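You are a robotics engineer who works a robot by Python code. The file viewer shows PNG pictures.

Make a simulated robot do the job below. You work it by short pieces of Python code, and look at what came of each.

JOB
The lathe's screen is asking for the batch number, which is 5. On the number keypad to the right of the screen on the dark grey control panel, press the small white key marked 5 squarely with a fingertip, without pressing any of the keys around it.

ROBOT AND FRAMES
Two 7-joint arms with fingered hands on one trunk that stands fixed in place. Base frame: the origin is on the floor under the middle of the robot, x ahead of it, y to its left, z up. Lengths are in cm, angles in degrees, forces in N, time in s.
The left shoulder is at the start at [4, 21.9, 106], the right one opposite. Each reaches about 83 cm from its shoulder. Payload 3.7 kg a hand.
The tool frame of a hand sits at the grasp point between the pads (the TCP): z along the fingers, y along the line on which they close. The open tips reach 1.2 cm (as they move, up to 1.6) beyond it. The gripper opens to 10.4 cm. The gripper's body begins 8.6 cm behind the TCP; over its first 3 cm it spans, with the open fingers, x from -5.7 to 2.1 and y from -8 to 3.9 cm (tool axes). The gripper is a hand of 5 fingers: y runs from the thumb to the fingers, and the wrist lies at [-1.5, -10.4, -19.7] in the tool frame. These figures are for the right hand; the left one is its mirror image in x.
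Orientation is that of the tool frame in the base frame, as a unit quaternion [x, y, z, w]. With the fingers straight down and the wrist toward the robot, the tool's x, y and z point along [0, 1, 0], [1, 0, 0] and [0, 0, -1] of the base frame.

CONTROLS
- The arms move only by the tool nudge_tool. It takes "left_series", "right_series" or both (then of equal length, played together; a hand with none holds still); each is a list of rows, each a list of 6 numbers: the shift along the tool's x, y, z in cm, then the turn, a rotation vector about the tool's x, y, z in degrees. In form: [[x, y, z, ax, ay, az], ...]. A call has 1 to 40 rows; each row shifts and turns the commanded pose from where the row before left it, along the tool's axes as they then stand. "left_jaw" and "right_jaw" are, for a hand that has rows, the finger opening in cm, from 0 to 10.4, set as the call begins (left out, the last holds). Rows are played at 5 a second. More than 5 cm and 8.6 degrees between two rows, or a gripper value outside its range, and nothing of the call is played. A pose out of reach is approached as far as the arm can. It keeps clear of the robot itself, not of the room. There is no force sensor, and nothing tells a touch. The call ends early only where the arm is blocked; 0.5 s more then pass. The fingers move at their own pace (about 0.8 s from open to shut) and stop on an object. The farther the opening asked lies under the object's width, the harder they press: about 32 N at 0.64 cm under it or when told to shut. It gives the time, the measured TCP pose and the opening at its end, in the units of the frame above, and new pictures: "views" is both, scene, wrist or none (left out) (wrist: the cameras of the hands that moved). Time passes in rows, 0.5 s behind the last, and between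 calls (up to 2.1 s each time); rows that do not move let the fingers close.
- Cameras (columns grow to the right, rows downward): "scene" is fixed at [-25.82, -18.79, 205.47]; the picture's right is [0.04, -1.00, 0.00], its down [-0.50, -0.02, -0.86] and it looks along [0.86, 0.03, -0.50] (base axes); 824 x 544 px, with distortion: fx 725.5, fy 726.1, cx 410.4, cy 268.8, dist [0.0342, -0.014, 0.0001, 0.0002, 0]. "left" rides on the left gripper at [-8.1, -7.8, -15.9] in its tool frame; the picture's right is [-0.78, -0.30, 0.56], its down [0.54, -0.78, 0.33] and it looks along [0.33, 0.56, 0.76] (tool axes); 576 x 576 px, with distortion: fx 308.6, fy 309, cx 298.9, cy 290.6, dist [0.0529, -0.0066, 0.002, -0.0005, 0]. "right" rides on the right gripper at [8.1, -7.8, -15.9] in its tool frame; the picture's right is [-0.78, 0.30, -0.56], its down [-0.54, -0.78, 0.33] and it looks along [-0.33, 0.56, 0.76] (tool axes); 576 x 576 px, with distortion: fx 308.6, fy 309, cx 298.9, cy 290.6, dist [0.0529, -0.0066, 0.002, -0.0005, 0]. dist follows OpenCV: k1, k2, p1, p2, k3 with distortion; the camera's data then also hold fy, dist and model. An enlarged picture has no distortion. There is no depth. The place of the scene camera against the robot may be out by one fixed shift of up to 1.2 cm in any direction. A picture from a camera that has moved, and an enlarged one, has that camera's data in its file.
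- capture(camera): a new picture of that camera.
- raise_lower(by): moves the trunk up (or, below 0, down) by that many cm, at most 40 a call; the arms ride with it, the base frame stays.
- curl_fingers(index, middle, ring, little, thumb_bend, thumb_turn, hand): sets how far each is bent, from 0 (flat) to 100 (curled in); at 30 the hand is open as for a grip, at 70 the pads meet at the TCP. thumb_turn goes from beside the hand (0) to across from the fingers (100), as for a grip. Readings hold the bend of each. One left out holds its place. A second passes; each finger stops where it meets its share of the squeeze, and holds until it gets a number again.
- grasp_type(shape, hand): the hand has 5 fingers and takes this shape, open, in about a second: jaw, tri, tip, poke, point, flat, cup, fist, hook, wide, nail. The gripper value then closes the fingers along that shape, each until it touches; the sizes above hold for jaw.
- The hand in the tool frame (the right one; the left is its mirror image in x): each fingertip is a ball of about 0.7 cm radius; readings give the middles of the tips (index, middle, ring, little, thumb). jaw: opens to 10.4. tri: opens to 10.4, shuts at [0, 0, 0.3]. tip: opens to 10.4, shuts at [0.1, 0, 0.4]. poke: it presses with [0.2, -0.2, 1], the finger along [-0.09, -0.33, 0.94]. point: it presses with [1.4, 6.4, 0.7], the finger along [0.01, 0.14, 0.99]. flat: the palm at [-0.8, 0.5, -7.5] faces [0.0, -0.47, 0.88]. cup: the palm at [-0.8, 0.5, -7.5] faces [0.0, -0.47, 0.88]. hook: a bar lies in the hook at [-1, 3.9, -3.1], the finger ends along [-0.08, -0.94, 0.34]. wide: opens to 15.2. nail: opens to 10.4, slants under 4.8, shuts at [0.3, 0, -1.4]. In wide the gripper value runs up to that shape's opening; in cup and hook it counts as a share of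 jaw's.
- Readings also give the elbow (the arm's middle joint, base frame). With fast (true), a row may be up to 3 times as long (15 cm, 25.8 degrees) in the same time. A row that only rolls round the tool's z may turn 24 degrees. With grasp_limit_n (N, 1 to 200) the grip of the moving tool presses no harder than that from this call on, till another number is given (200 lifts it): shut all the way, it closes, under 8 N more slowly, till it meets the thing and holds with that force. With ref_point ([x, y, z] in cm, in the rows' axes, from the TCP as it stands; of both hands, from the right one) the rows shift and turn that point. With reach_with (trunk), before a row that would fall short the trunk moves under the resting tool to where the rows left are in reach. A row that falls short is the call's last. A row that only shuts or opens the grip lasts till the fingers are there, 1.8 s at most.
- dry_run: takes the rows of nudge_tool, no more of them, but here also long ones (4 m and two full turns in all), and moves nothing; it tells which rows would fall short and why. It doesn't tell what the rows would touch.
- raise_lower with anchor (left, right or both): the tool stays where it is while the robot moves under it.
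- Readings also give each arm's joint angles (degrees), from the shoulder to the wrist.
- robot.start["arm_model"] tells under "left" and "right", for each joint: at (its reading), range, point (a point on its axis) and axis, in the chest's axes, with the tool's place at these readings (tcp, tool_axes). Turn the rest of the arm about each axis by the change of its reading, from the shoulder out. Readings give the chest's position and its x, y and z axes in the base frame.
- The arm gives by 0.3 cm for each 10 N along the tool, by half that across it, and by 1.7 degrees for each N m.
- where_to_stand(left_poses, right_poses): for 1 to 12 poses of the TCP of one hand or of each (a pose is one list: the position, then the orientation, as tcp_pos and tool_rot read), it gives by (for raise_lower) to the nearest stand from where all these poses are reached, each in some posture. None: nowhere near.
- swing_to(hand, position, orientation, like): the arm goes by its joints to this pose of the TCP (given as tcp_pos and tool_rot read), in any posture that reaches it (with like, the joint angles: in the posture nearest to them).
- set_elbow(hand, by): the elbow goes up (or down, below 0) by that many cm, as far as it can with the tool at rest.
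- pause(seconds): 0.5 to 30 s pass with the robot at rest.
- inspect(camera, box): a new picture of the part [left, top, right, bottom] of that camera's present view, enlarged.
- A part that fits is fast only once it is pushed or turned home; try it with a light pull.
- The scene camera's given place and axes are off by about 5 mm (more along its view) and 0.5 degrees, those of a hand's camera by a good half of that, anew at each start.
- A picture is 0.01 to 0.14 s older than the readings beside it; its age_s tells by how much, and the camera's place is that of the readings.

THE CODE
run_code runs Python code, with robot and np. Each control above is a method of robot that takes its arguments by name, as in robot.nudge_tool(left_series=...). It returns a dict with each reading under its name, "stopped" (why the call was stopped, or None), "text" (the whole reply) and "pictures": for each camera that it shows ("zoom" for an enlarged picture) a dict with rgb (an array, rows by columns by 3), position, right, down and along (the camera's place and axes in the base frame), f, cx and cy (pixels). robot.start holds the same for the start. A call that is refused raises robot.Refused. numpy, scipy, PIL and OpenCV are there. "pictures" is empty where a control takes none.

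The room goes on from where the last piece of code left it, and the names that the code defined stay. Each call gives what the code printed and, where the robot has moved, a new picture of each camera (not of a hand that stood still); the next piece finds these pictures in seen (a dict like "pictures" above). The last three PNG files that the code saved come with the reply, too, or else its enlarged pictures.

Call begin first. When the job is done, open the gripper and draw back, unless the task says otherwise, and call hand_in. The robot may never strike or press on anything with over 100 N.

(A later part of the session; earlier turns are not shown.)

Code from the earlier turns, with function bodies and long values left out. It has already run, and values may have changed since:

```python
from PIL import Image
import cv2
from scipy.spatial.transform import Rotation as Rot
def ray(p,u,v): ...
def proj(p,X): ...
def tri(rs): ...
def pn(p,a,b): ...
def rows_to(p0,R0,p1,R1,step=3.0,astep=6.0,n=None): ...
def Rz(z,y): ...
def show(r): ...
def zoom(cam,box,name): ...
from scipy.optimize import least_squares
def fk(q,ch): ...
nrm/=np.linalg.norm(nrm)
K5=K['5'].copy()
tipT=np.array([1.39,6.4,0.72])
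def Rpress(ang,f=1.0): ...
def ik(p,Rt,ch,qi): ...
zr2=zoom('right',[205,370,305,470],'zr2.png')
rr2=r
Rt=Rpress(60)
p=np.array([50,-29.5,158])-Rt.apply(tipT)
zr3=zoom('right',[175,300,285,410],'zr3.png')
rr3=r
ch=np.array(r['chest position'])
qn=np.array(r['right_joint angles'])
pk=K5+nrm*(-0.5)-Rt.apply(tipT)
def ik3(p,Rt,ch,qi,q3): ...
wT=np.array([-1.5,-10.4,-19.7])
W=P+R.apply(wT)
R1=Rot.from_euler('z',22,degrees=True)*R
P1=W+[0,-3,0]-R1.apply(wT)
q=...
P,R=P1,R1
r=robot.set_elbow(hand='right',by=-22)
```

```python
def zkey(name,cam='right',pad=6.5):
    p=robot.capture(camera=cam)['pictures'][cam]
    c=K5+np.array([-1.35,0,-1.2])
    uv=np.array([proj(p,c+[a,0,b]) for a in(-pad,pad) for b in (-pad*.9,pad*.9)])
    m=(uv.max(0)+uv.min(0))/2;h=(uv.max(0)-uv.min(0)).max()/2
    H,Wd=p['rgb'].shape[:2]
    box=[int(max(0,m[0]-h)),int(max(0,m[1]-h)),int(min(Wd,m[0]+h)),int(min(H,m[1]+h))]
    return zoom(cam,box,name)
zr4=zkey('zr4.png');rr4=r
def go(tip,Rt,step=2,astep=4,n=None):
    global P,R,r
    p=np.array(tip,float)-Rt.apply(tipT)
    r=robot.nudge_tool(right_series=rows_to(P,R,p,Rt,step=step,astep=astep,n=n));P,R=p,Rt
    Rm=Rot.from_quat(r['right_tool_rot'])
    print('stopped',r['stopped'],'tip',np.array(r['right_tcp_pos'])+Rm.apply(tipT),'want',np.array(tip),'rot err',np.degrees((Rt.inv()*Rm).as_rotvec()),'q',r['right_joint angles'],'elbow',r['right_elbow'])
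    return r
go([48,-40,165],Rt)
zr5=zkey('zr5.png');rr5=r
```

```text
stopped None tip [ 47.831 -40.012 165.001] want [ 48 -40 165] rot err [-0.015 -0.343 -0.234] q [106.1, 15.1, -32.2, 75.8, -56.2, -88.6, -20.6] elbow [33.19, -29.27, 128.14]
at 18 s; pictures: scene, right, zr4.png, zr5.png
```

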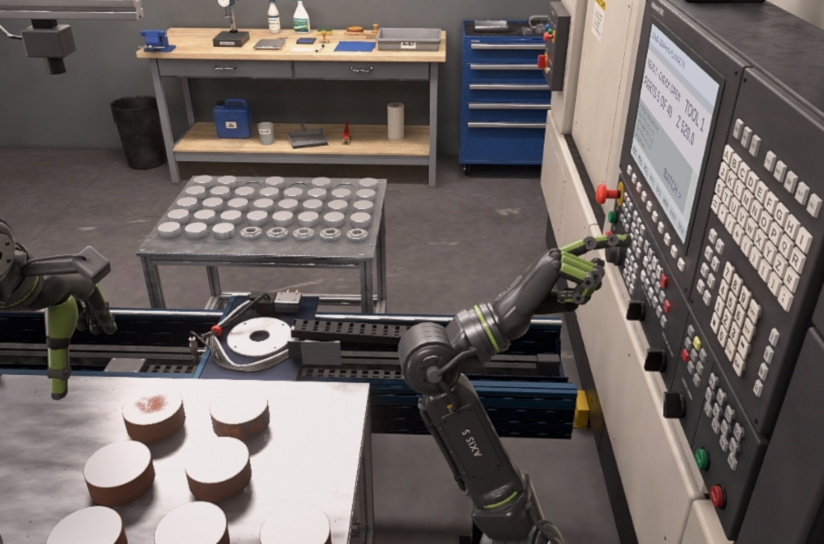

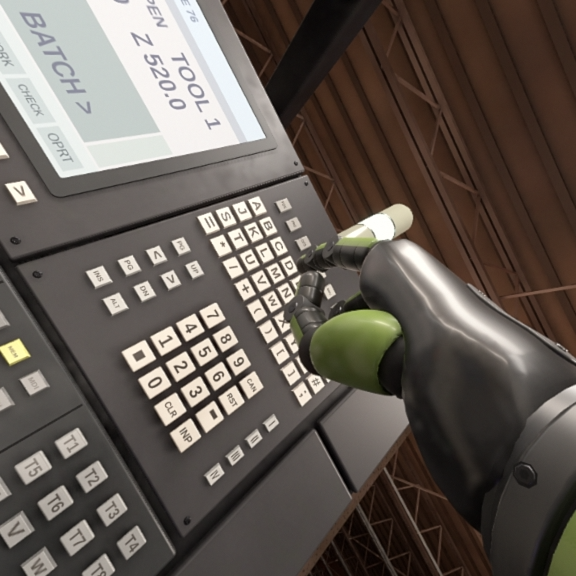

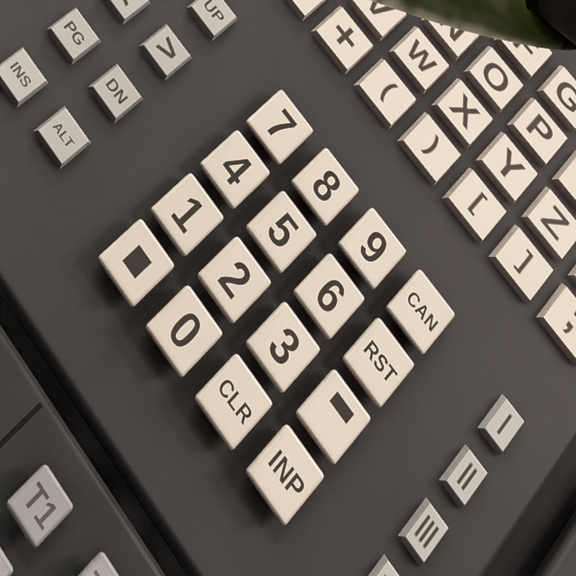

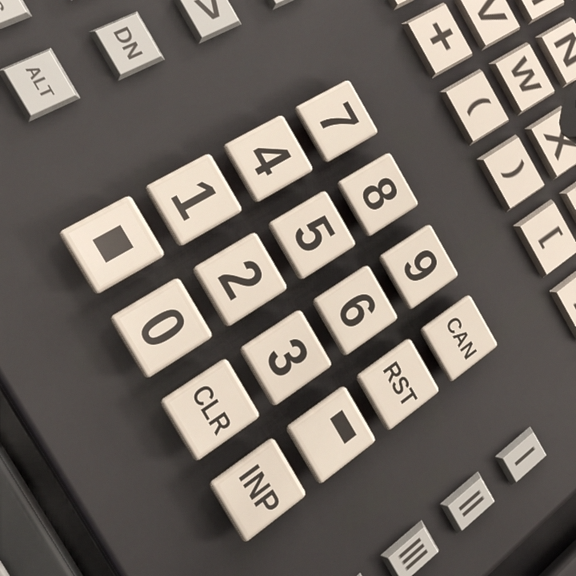

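```python
views=[(zr2,rr2),(zr3,rr3),(zr4,rr4),(zr5,rr5)]
go([47,-45,166],Rpress(95));views.append((zkey('zr6.png'),r))
go([49.5,-45,162.5],Rpress(30));views.append((zkey('zr7.png'),r))
go([47,-46.5,164.5],Rpress(60));views.append((zkey('zr8.png'),r))
```

```text
stopped None tip [ 47.02  -45.062 166.043] want [ 47 -45 166] rot err [-0.249 -0.11  -0.305] q [103.6, 18.4, -32.5, 64.6, -72.3, -83.4, 25.4] elbow [33.03, -30.98, 126.96]
stopped None tip [ 49.556 -44.945 162.571] want [ 49.5 -45.  162.5] rot err [-0.32  -0.184 -0.231] q [110.2, 17.7, -26.6, 73.3, -41.8, -90.6, -51.6] elbow [31.92, -30.83, 130.39]
stopped None tip [ 46.966 -46.447 164.354] want [ 47.  -46.5 164.5] rot err [ 0.086 -0.05  -0.021] q [103.1, 21.6, -26.5, 79.7, -52.9, -83.1, -21.9] elbow [32.6, -32.78, 126.68]
at 27 s; pictures: scene, right, zr6.png, zr7.png, zr8.png
```

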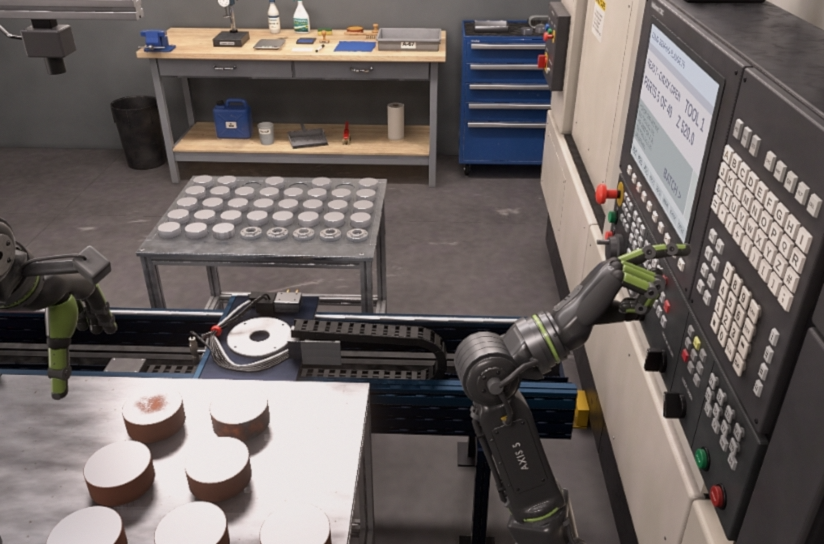

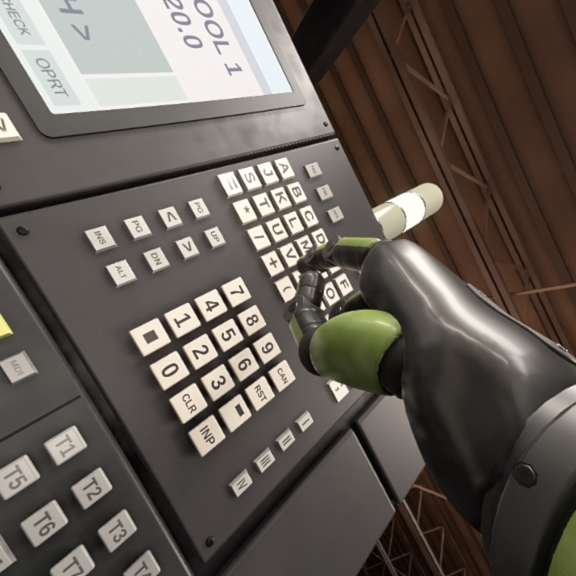

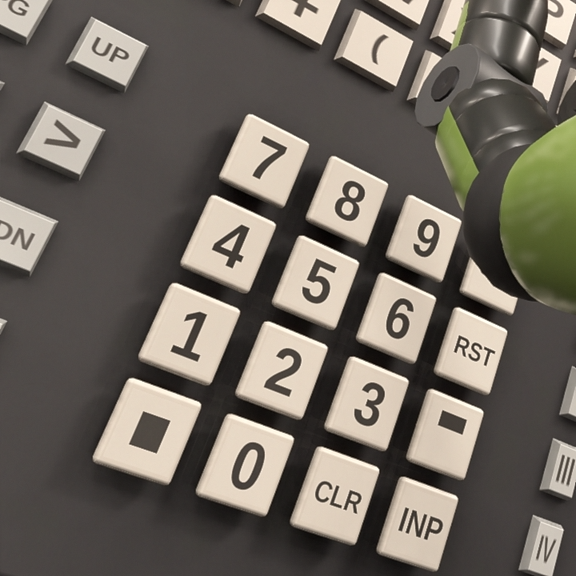

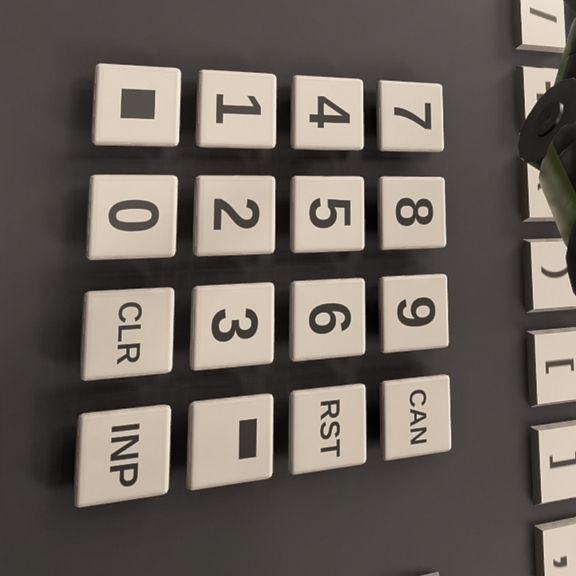

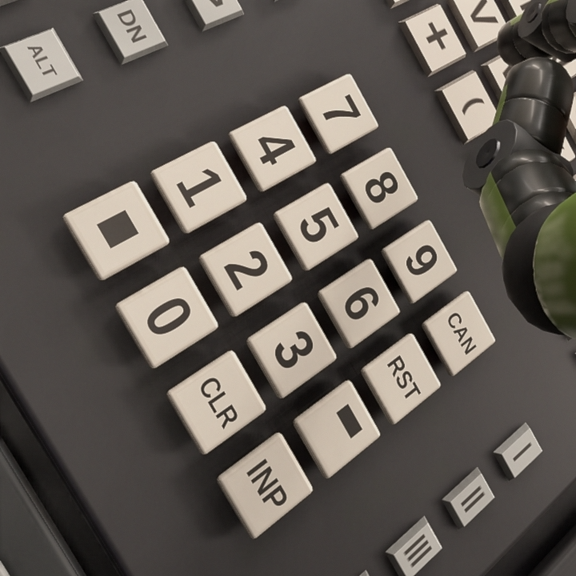

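```python
from scipy import ndimage as ndi
lab=[['7','8','9','CAN'],['4','5','6','RST'],['1','2','3','-'],['.','0','CLR','INP']]
G={lab[i][j]:K5+np.array([-(j-1)*2.69,(j-1)*0.04,-(i-1)*2.37]) for i in range(4) for j in range(4)}
def detect(z,G=G):
    g=z['rgb'].astype(float).mean(2)
    m=g>135
    L,n=ndi.label(m);out={}
    bl=[]
    for i in range(1,n+1):
        b=L==i
        if b.sum()<1200: continue
        f=ndi.binary_fill_holes(b)
        hull=cv2.convexHull(np.argwhere(f)[:,::-1].astype(np.int32))
        if f.sum()/cv2.contourArea(hull)<0.95: continue
        inner=ndi.binary_erosion(f,iterations=6)
        if inner.sum()==0: continue
        hi=np.percentile(g[inner],80)
        w=np.clip(hi-g-25,0,None)*inner
        if w.sum()<1000: continue
        bl.append((np.array(ndi.center_of_mass(f))[::-1],np.array(ndi.center_of_mass(w))[::-1],f.sum()))
    for k,X in G.items():
        uv=proj(z,X);d=[np.linalg.norm(b[0]-uv) for b in bl];i=int(np.argmin(d))
        if d[i]<38: out[k]=bl[i]
    return out
dets=[detect(z) for z,_ in views]
for d,(z,_) in zip(dets,views): print(len(d),d['5'][:2],proj(z,K5))
keys=[k for k in G if k!='CAN']
def camc(z,x):
    Rc=np.c_[z['right'],z['down'],z['along']]
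    U,_,Vt=np.linalg.svd(Rc);Rc=U@Vt
    R2=Rc@Rot.from_rotvec(np.radians(x[3:6])).as_matrix()
    o=dict(z);o['position']=np.array(z['position'])+Rc@x[:3];o['right'],o['down'],o['along']=R2.T
    return o
def pj(z,X):
    d=np.array(X)-z['position'];w=d@z['along']
    return np.stack([z['cx']+z['f']*(d@z['right'])/w,z['cy']+z['f']*(d@z['down'])/w],-1)
def res(x):
    o=[x[:3]/0.3,x[3:6]/0.3];Xs=x[6:6+3*len(keys)].reshape(-1,3);pv=x[6+3*len(keys):].reshape(-1,6)
    for (z,_),d,e in zip(views,dets,pv):
        c=camc(z,x[:6]+e);o+=[e[:3]/0.04,e[3:]/0.1]
        for k,X in zip(keys,Xs):
            if k in d:o.append((pj(c,X)-d[k][1])/0.7)
    return np.concatenate(o)
x0=np.r_[np.zeros(6),np.array([G[k] for k in keys]).ravel(),np.zeros(6*len(views))]
sol=least_squares(res,x0);he=sol.x[:6];print('he',he,'rms',np.sqrt(np.mean(sol.fun**2)))
Xs=dict(zip(keys,sol.x[6:6+3*len(keys)].reshape(-1,3)))
for k in keys: print(k,Xs[k])
print(sol.x[6+3*len(keys):].reshape(-1,6))
C=np.linalg.inv(sol.jac.T@sol.jac);i=6+3*keys.index('5');print('sd',np.sqrt(np.diag(C)[i:i+3]),np.sqrt(np.diag(C)[:6]))
XX=np.array(list(Xs.values()));print(np.linalg.svd(XX-XX.mean(0))[1:])
```

```text
16 (array([336.27 , 214.834]), array([337.503, 214.718])) [351.561 198.589]
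Traceback (most recent call last):
  File "code14", line 27, in <module>
    for d,(z,_) in zip(dets,views): print(len(d),d['5'][:2],proj(z,K5))
                                                 ~^^^^^
KeyError: '5'
at 27 s; pictures: none, as the robot has not moved
```

```python
m5=[(337,215),(316,206),(283,229),(315,233),(319,282),(329,213),(319,225)]
K5b,e=tri([ray(z,*m) for (z,_),m in zip(views,m5)]);print(K5b,np.round(e,2))
G={lab[i][j]:K5b+np.array([-(j-1)*2.69,(j-1)*0.04,-(i-1)*2.37]) for i in range(4) for j in range(4)}
dets=[detect(z,G) for z,_ in views]
for d,(z,_) in zip(dets,views): print(len(d),d.get('5'),proj(z,K5b))
keys=[k for k in G if k!='CAN']
def camc(z,x):
    Rc=np.c_[z['right'],z['down'],z['along']]
    U,_,Vt=np.linalg.svd(Rc);Rc=U@Vt
    R2=Rc@Rot.from_rotvec(np.radians(x[3:6])).as_matrix()
    o=dict(z);o['position']=np.array(z['position'])+Rc@x[:3];o['right'],o['down'],o['along']=R2.T
    return o
def pj(z,X):
    d=np.array(X)-z['position'];w=d@z['along']
    return np.stack([z['cx']+z['f']*(d@z['right'])/w,z['cy']+z['f']*(d@z['down'])/w],-1)
def res(x):
    o=[x[:3]/0.3,x[3:6]/0.3];Xs=x[6:6+3*len(keys)].reshape(-1,3);pv=x[6+3*len(keys):].reshape(-1,6)
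    for (z,_),d,e in zip(views,dets,pv):
        c=camc(z,x[:6]+e);o+=[e[:3]/0.04,e[3:]/0.1]
        for k,X in zip(keys,Xs):
            if k in d:o.append((pj(c,X)-d[k][1])/0.7)
    return np.concatenate(o)
x0=np.r_[np.zeros(6),np.array([G[k] for k in keys]).ravel(),np.zeros(6*len(views))]
sol=least_squares(res,x0);he=sol.x[:6];print('he',he,'rms',np.sqrt(np.mean(sol.fun**2)))
Xs=dict(zip(keys,sol.x[6:6+3*len(keys)].reshape(-1,3)))
for k in keys: print(k,Xs[k])
print(sol.x[6+3*len(keys):].reshape(-1,6))
C=np.linalg.inv(sol.jac.T@sol.jac);i=6+3*keys.index('5');print('sd',np.sqrt(np.diag(C)[i:i+3]),np.sqrt(np.diag(C)[:6]))
XX=np.array(list(Xs.values()));print(np.linalg.svd(XX-XX.mean(0))[1:])
```

```text
[ 44.838 -51.456 158.785] [0.18 0.11 0.09 0.16 0.08 0.09 0.05]
16 (array([336.27 , 214.834]), array([337.503, 214.718]), np.int64(4754)) [332.816 220.912]
16 (array([314.717, 206.352]), array([315.632, 206.427]), np.int64(5216)) [319.739 207.902]
16 (array([281.77 , 230.247]), array([282.257, 229.982]), np.int64(2935)) [285.7   229.042]
16 (array([312.903, 233.43 ]), array([313.643, 233.506]), np.int64(4122)) [310.216 230.402]
15 (array([315.953, 281.185]), array([318.255, 281.823]), np.int64(4902)) [320.904 279.682]
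16 (array([328.716, 213.35 ]), array([329.674, 212.412]), np.int64(5226)) [328.933 209.705]
16 (array([317.085, 224.99 ]), array([318.067, 224.968]), np.int64(3980)) [319.196 223.41 ]
he [-0.014 -0.319 -0.025 -0.167 -0.067 -0.018] rms 0.38195609210016435
7 [ 47.642 -51.656 161.368]
8 [ 45.002 -51.646 161.23 ]
9 [ 42.335 -51.635 161.236]
4 [ 47.615 -51.631 158.859]
5 [ 45.015 -51.621 158.876]
6 [ 42.374 -51.609 158.84 ]
RST [ 39.757 -51.627 158.879]
1 [ 47.666 -51.608 156.454]
2 [ 45.019 -51.595 156.474]
3 [ 42.327 -51.588 156.484]
- [ 39.719 -51.589 156.837]
. [ 47.687 -51.587 154.157]
0 [ 45.031 -51.58  154.153]
CLR [ 42.358 -51.583 154.142]
INP [ 39.749 -51.573 154.153]
[[-0.017  0.008 -0.021 -0.097 -0.093  0.027]
 [ 0.021  0.007  0.019 -0.056  0.121  0.071]
 [ 0.013 -0.015 -0.002  0.062  0.06  -0.034]
 [-0.04  -0.019  0.028  0.049 -0.092  0.149]
 [-0.027  0.017  0.05  -0.018 -0.084  0.013]
 [ 0.031 -0.008 -0.021 -0.007  0.09  -0.001]
 [ 0.019  0.005 -0.053  0.049 -0.009 -0.228]]
sd [0.075 0.222 0.076] [0.137 0.092 0.164 0.143 0.15  0.213]
(array([11.35 ,  9.628,  0.023]), array([[-0.912,  0.006, -0.409],
       [-0.409, -0.007,  0.912],
       [-0.002, -1.   , -0.009]]))
at 27 s; pictures: none, as the robot has not moved
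```

```python
nrm=np.array([0.004,1,0.003]);nrm/=np.linalg.norm(nrm)
K5=np.array([45.01,-51.62,158.85])
Rt=Rpress(60)
ball=np.array([1.39,6.32,0.03])
tipT_old=tipT.copy()
tipT=ball+0.7*Rt.inv().apply(-nrm);print(tipT)
go(K5+nrm*4.5,Rt,step=1.5)
go(K5+nrm*2.5,Rt,step=0.7)
def mark(name,cam,box,corr=None,extra=None):
    z=robot.inspect(camera=cam,box=box)['pictures']['zoom']
    c=camc(z,corr) if corr is not None else z
    im=z['rgb'].copy()
    Rm=Rot.from_quat(r['right_tool_rot']);b=np.array(r['right_tcp_pos'])+Rm.apply(r['right_fingertips'][0])
    uv=pj(c,b);rad=0.7*c['f']/((b-c['position'])@c['along'])
    cv2.circle(im,tuple(int(round(a)) for a in uv),int(rad),(255,0,0),1)
    for k,X in Xs.items():
        cv2.circle(im,tuple(int(round(a)) for a in pj(c,X)),2,(0,255,255) if k!='5' else (255,0,255),-1)
    Image.fromarray(im).save(name);return z
za=mark('a.png','right',[250,210,370,330],he)
zb=mark('b.png','scene',[660,255,780,365])
print(r['right_fingertips'])
```

```text
[1.397 6.418 0.723]
stopped None tip [ 44.941 -47.237 158.963] want [ 45.028 -47.12  158.863] rot err [ 0.007 -0.274 -0.029] q [93.3, 27.0, -24.3, 95.8, -51.0, -87.9, -25.1] elbow [32.46, -35.64, 121.38]
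stopped None tip [ 45.041 -49.287 158.823] want [ 45.02  -49.12  158.857] rot err [ 0.007 -0.274 -0.029] q [92.4, 29.0, -22.5, 95.3, -49.4, -85.8, -24.4] elbow [32.28, -36.59, 120.95]
[[1.39, 6.32, 0.03], [-1.01, -0.58, -5.75], [-2.47, -0.92, -6.2], [-3.65, -1.06, -6.72], [1.62, 3.05, -2.77]]
at 30 s; pictures: scene, right, a.png, b.png
```

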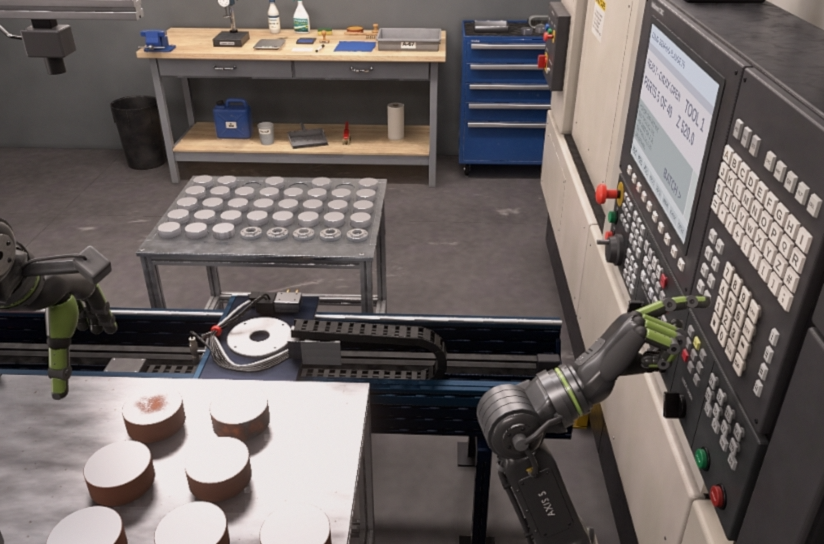

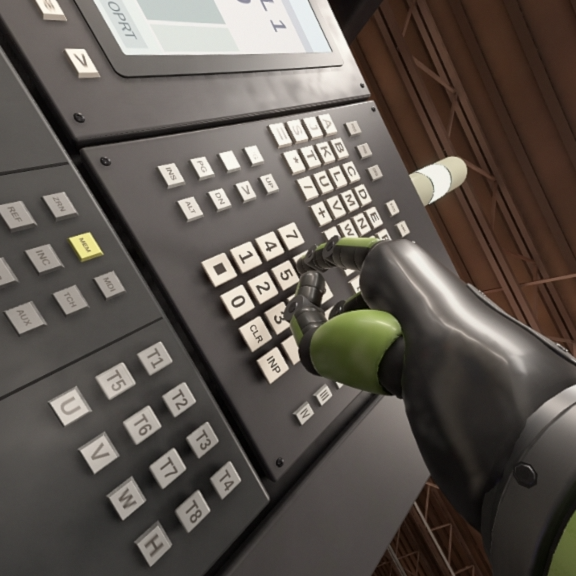

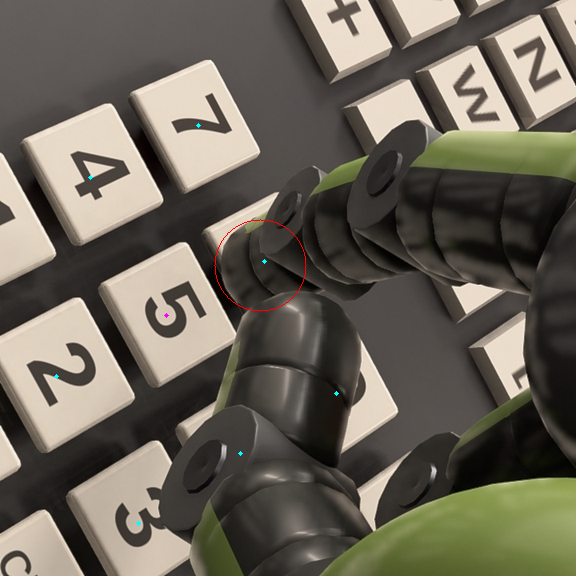

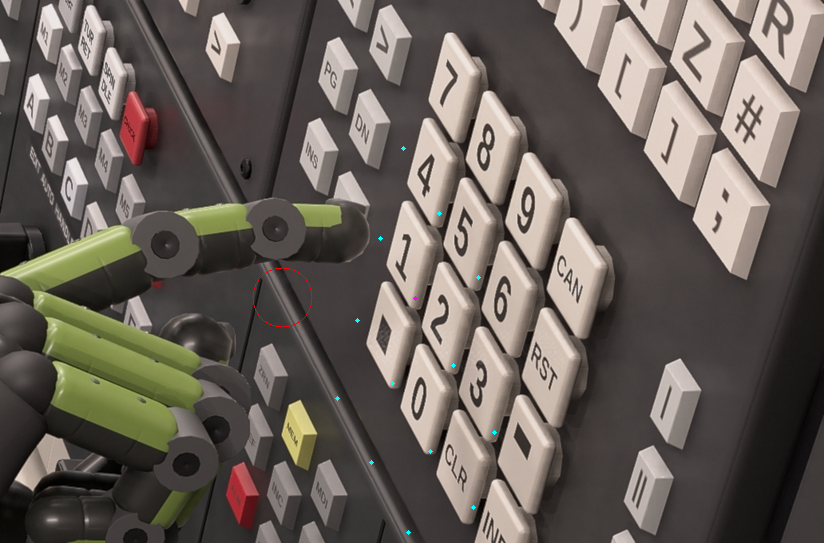

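```python
go(K5+nrm*0.8,Rt,step=0.35)
za=mark('a.png','right',[250,210,370,330],he)
zb=zoom('scene',[675,260,775,350],'b.png')
zc=zoom('scene',[610,20,730,250],'c.png')
print(r['right_fingertips'],r['right_bend'])
```

```text
stopped None tip [ 44.911 -50.897 158.863] want [ 45.013 -50.82  158.852] rot err [ 0.007 -0.274 -0.029] q [91.9, 30.7, -21.0, 95.0, -47.9, -84.0, -24.1] elbow [31.57, -37.34, 120.59]
[[1.39, 6.32, 0.03], [-1.01, -0.58, -5.75], [-2.47, -0.92, -6.2], [-3.65, -1.06, -6.72], [1.62, 3.05, -2.77]] [29.0, 100.0, 100.0, 100.0, 99.0, 88.0]
at 31 s; pictures: scene, right, a.png, b.png, c.png
```

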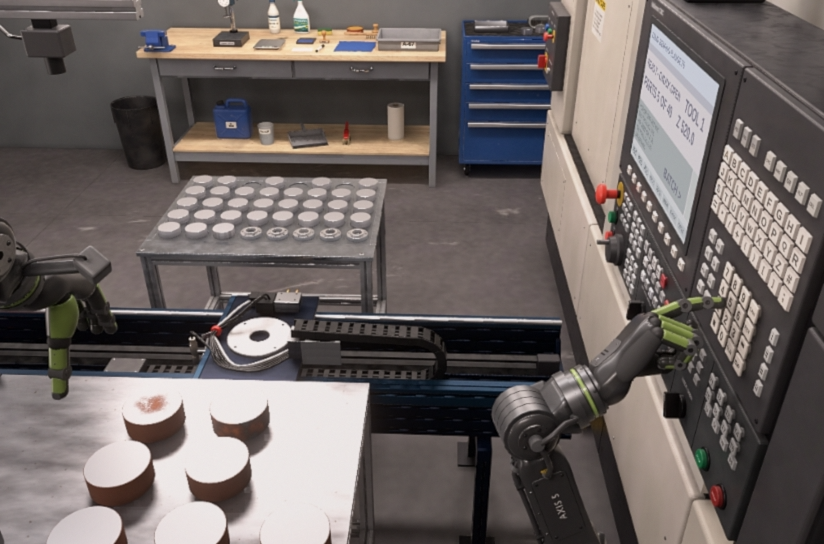

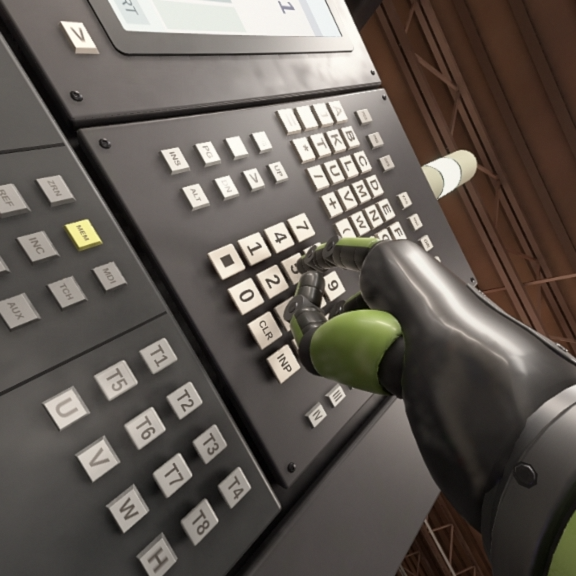

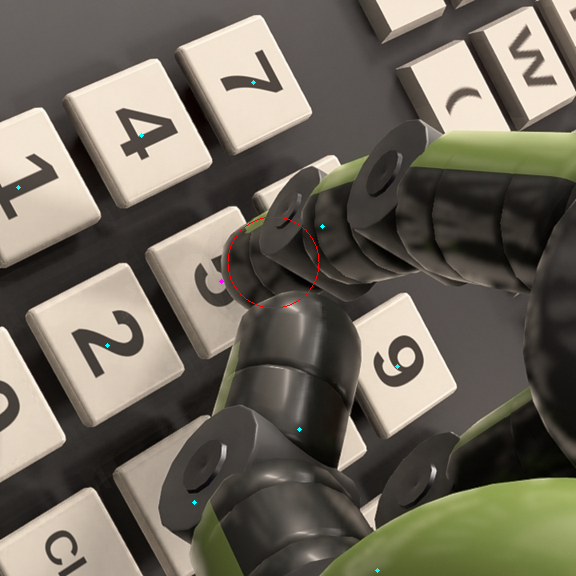

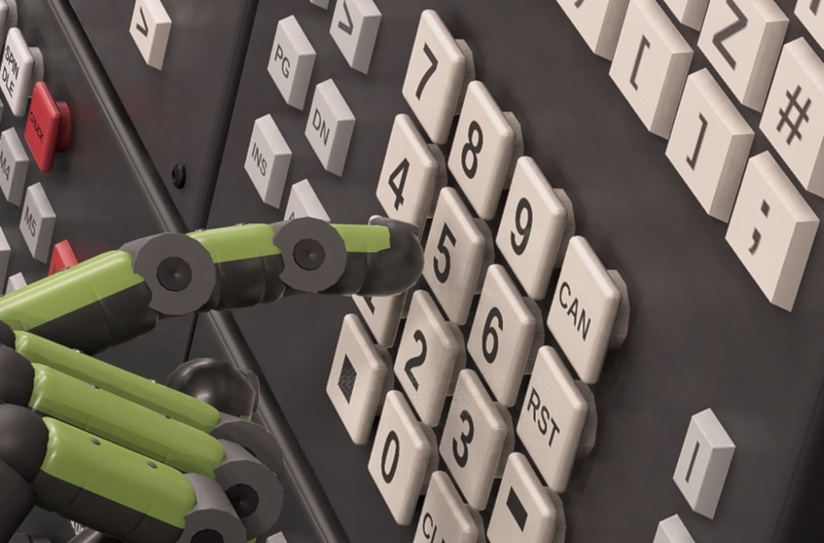

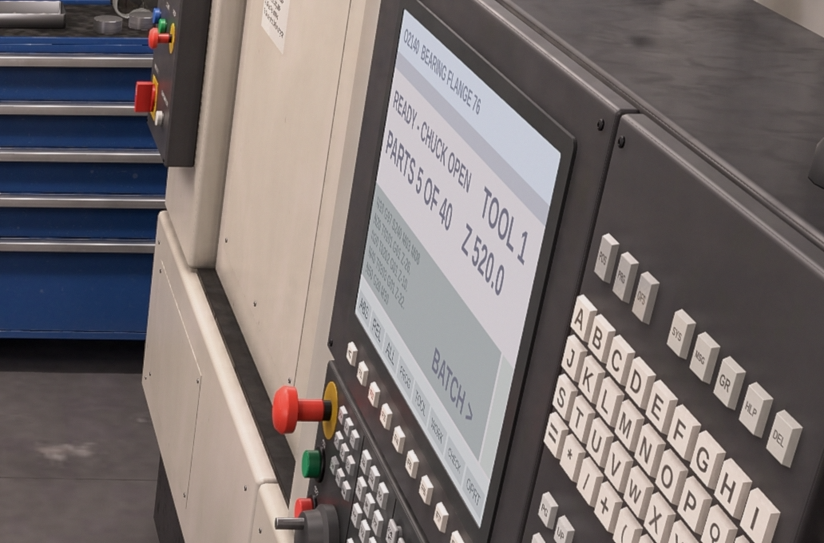

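```python
K5c=K5+np.array([0.04,0,0])
go(K5c+nrm*(-0.2),Rt,step=0.2)
za=mark('a.png','right',[250,210,370,330],he)
zb=zoom('scene',[675,260,775,350],'b.png')
zc=zoom('scene',[630,130,720,240],'c.png')
print(r['right_fingertips'],r['right_bend'])
```

```text
stopped None tip [ 45.075 -51.828 158.741] want [ 45.049 -51.82  158.849] rot err [-0.214 -0.088 -0.12 ] q [91.5, 31.5, -20.2, 94.6, -47.1, -82.8, -23.7] elbow [31.54, -37.73, 120.7]
[[1.39, 6.32, 0.03], [-1.01, -0.58, -5.75], [-2.47, -0.92, -6.2], [-3.65, -1.06, -6.72], [1.62, 3.05, -2.77]] [29.0, 100.0, 100.0, 100.0, 99.0, 88.0]
at 33 s; pictures: scene, right, a.png, b.png, c.png
```

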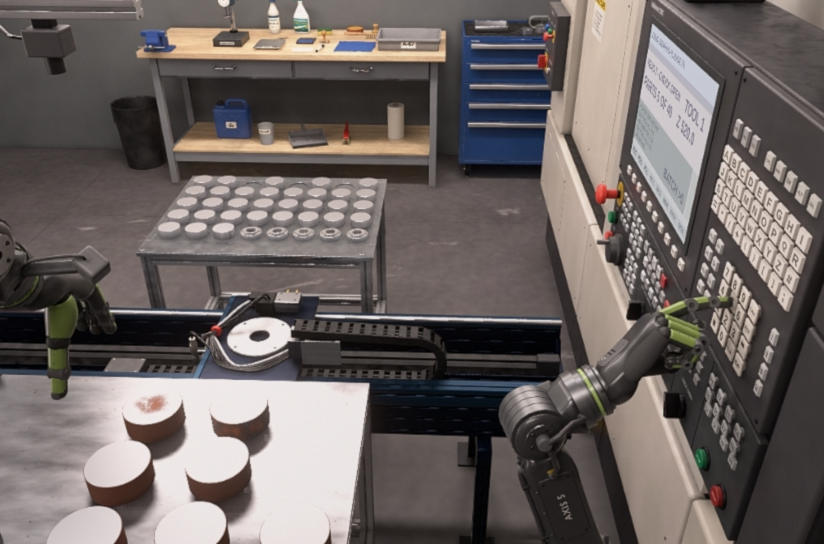

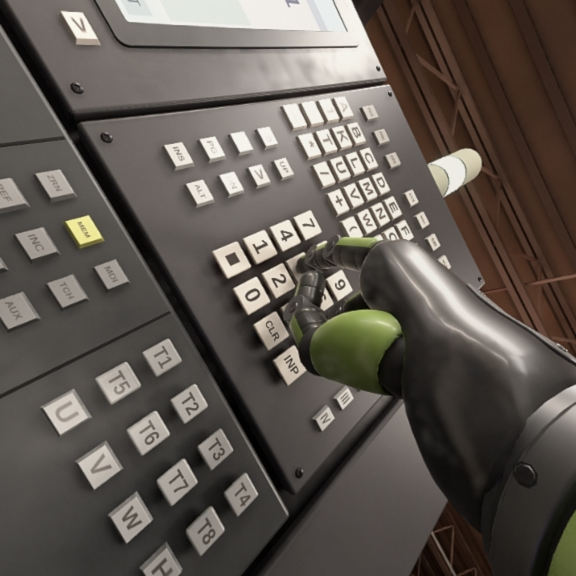

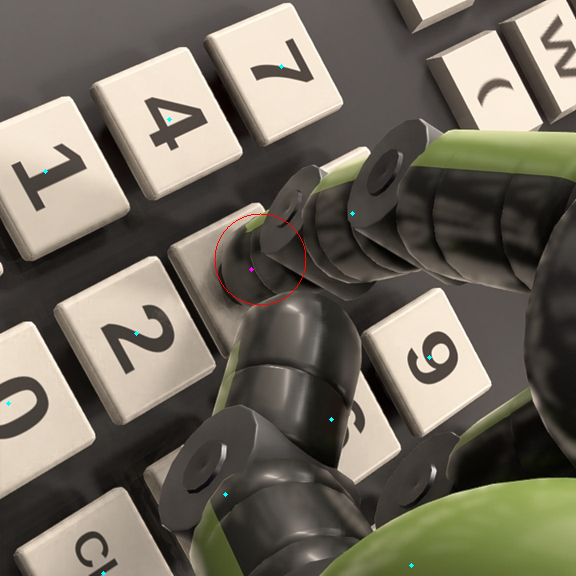

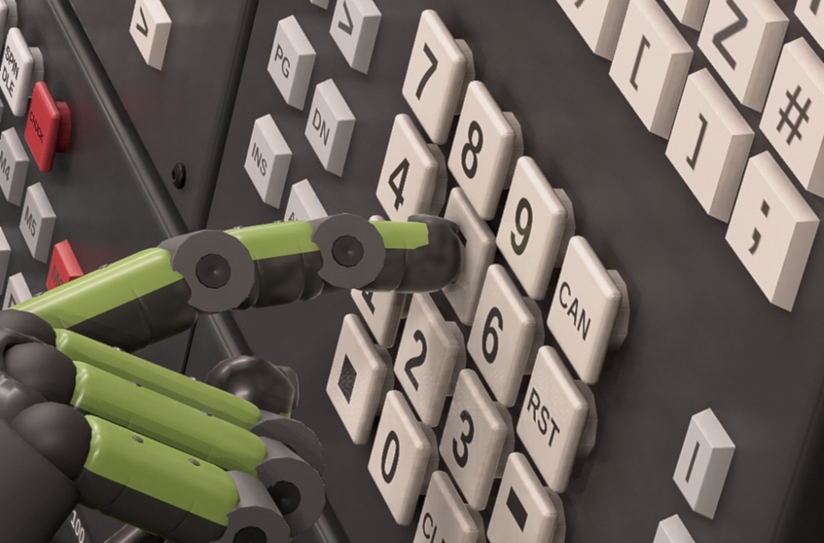

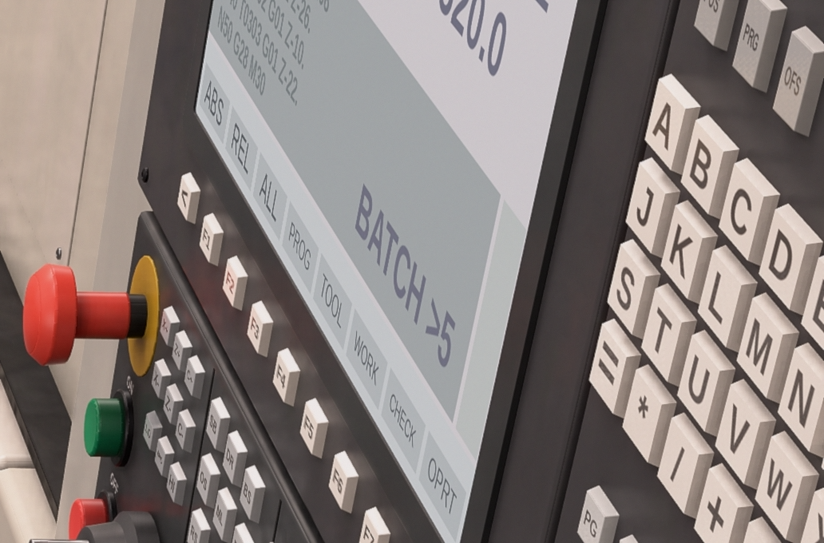

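```python
go(K5c+nrm*4,Rt,step=1.0)
go(K5c+nrm*22+np.array([5,0,-2]),Rt,step=2.5)
r=robot.grasp_type(shape='jaw',hand='right');show(r);print(r['right_gripper_width'])
zb=zoom('scene',[675,260,775,350],'b.png')
zc=zoom('scene',[610,20,730,250],'c.png')
```

```text
stopped None tip [ 45.052 -47.613 158.903] want [ 45.066 -47.62  158.862] rot err [-0.054 -0.366  0.078] q [93.1, 27.8, -24.3, 95.7, -50.4, -87.7, -24.6] elbow [32.21, -35.85, 121.42]
stopped None tip [ 50.042 -29.683 156.993] want [ 50.138 -29.62  156.916] rot err [-0.054 -0.366  0.078] q [96.5, 6.1, -38.3, 81.8, -66.6, -99.2, -18.1] elbow [34.96, -23.95, 123.58]
stopped None t 37.6
right_tcp_pos [45.72, -28.06, 152.26]
right_tool_rot [0.729, 0.163, -0.202, 0.634]
right_bend [30.0, 33.0, 37.0, 41.0, 35.0, 97.0]
right_fingertips [[0.57, 5.83, 0.32], [-1.09, 5.53, 0.47], [-2.74, 4.96, 0.23], [-4.26, 4.73, -1.56], [0.1, -5.62, 0.29]]
right_joint angles [96.5, 6.1, -38.3, 81.8, -66.6, -99.2, -18.1]
right_elbow [35.2, -23.91, 123.35]
chest position [0.2, 0.1, 118.06]
9.44
at 39 s; pictures: scene, right, b.png, c.png
```

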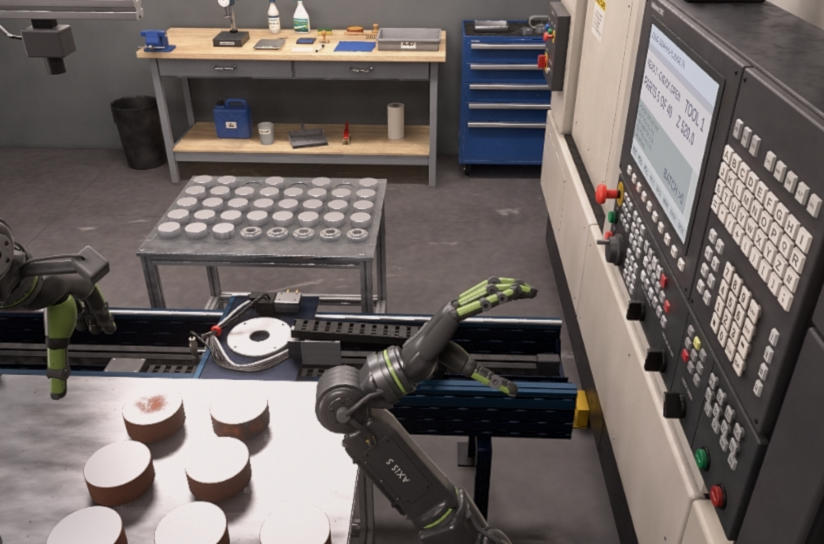

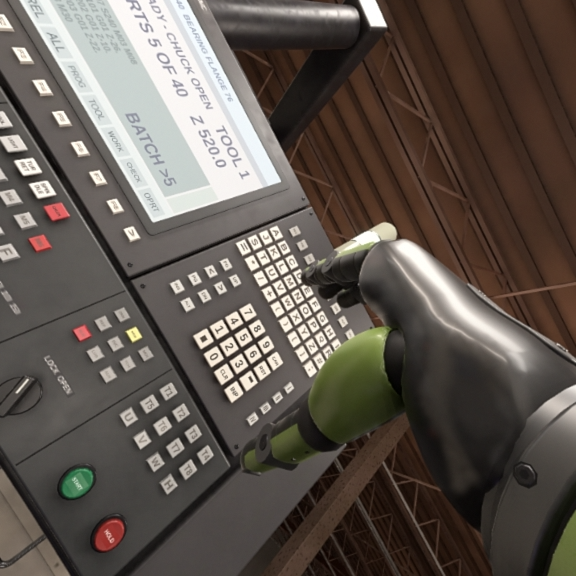

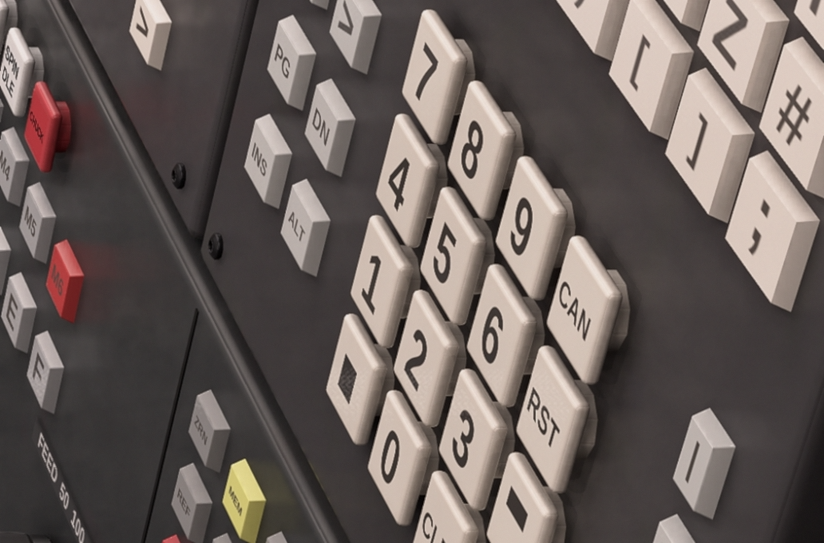

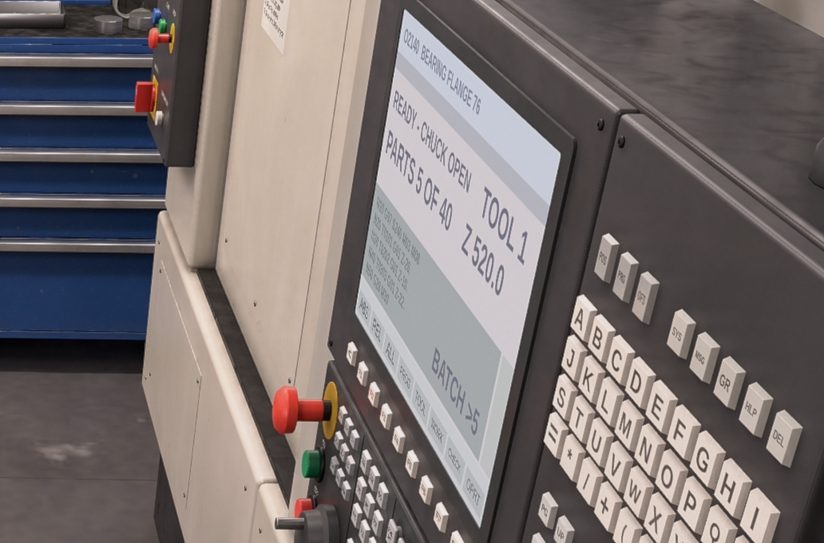

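Request:
hand_in()

```text
Handed in.
```

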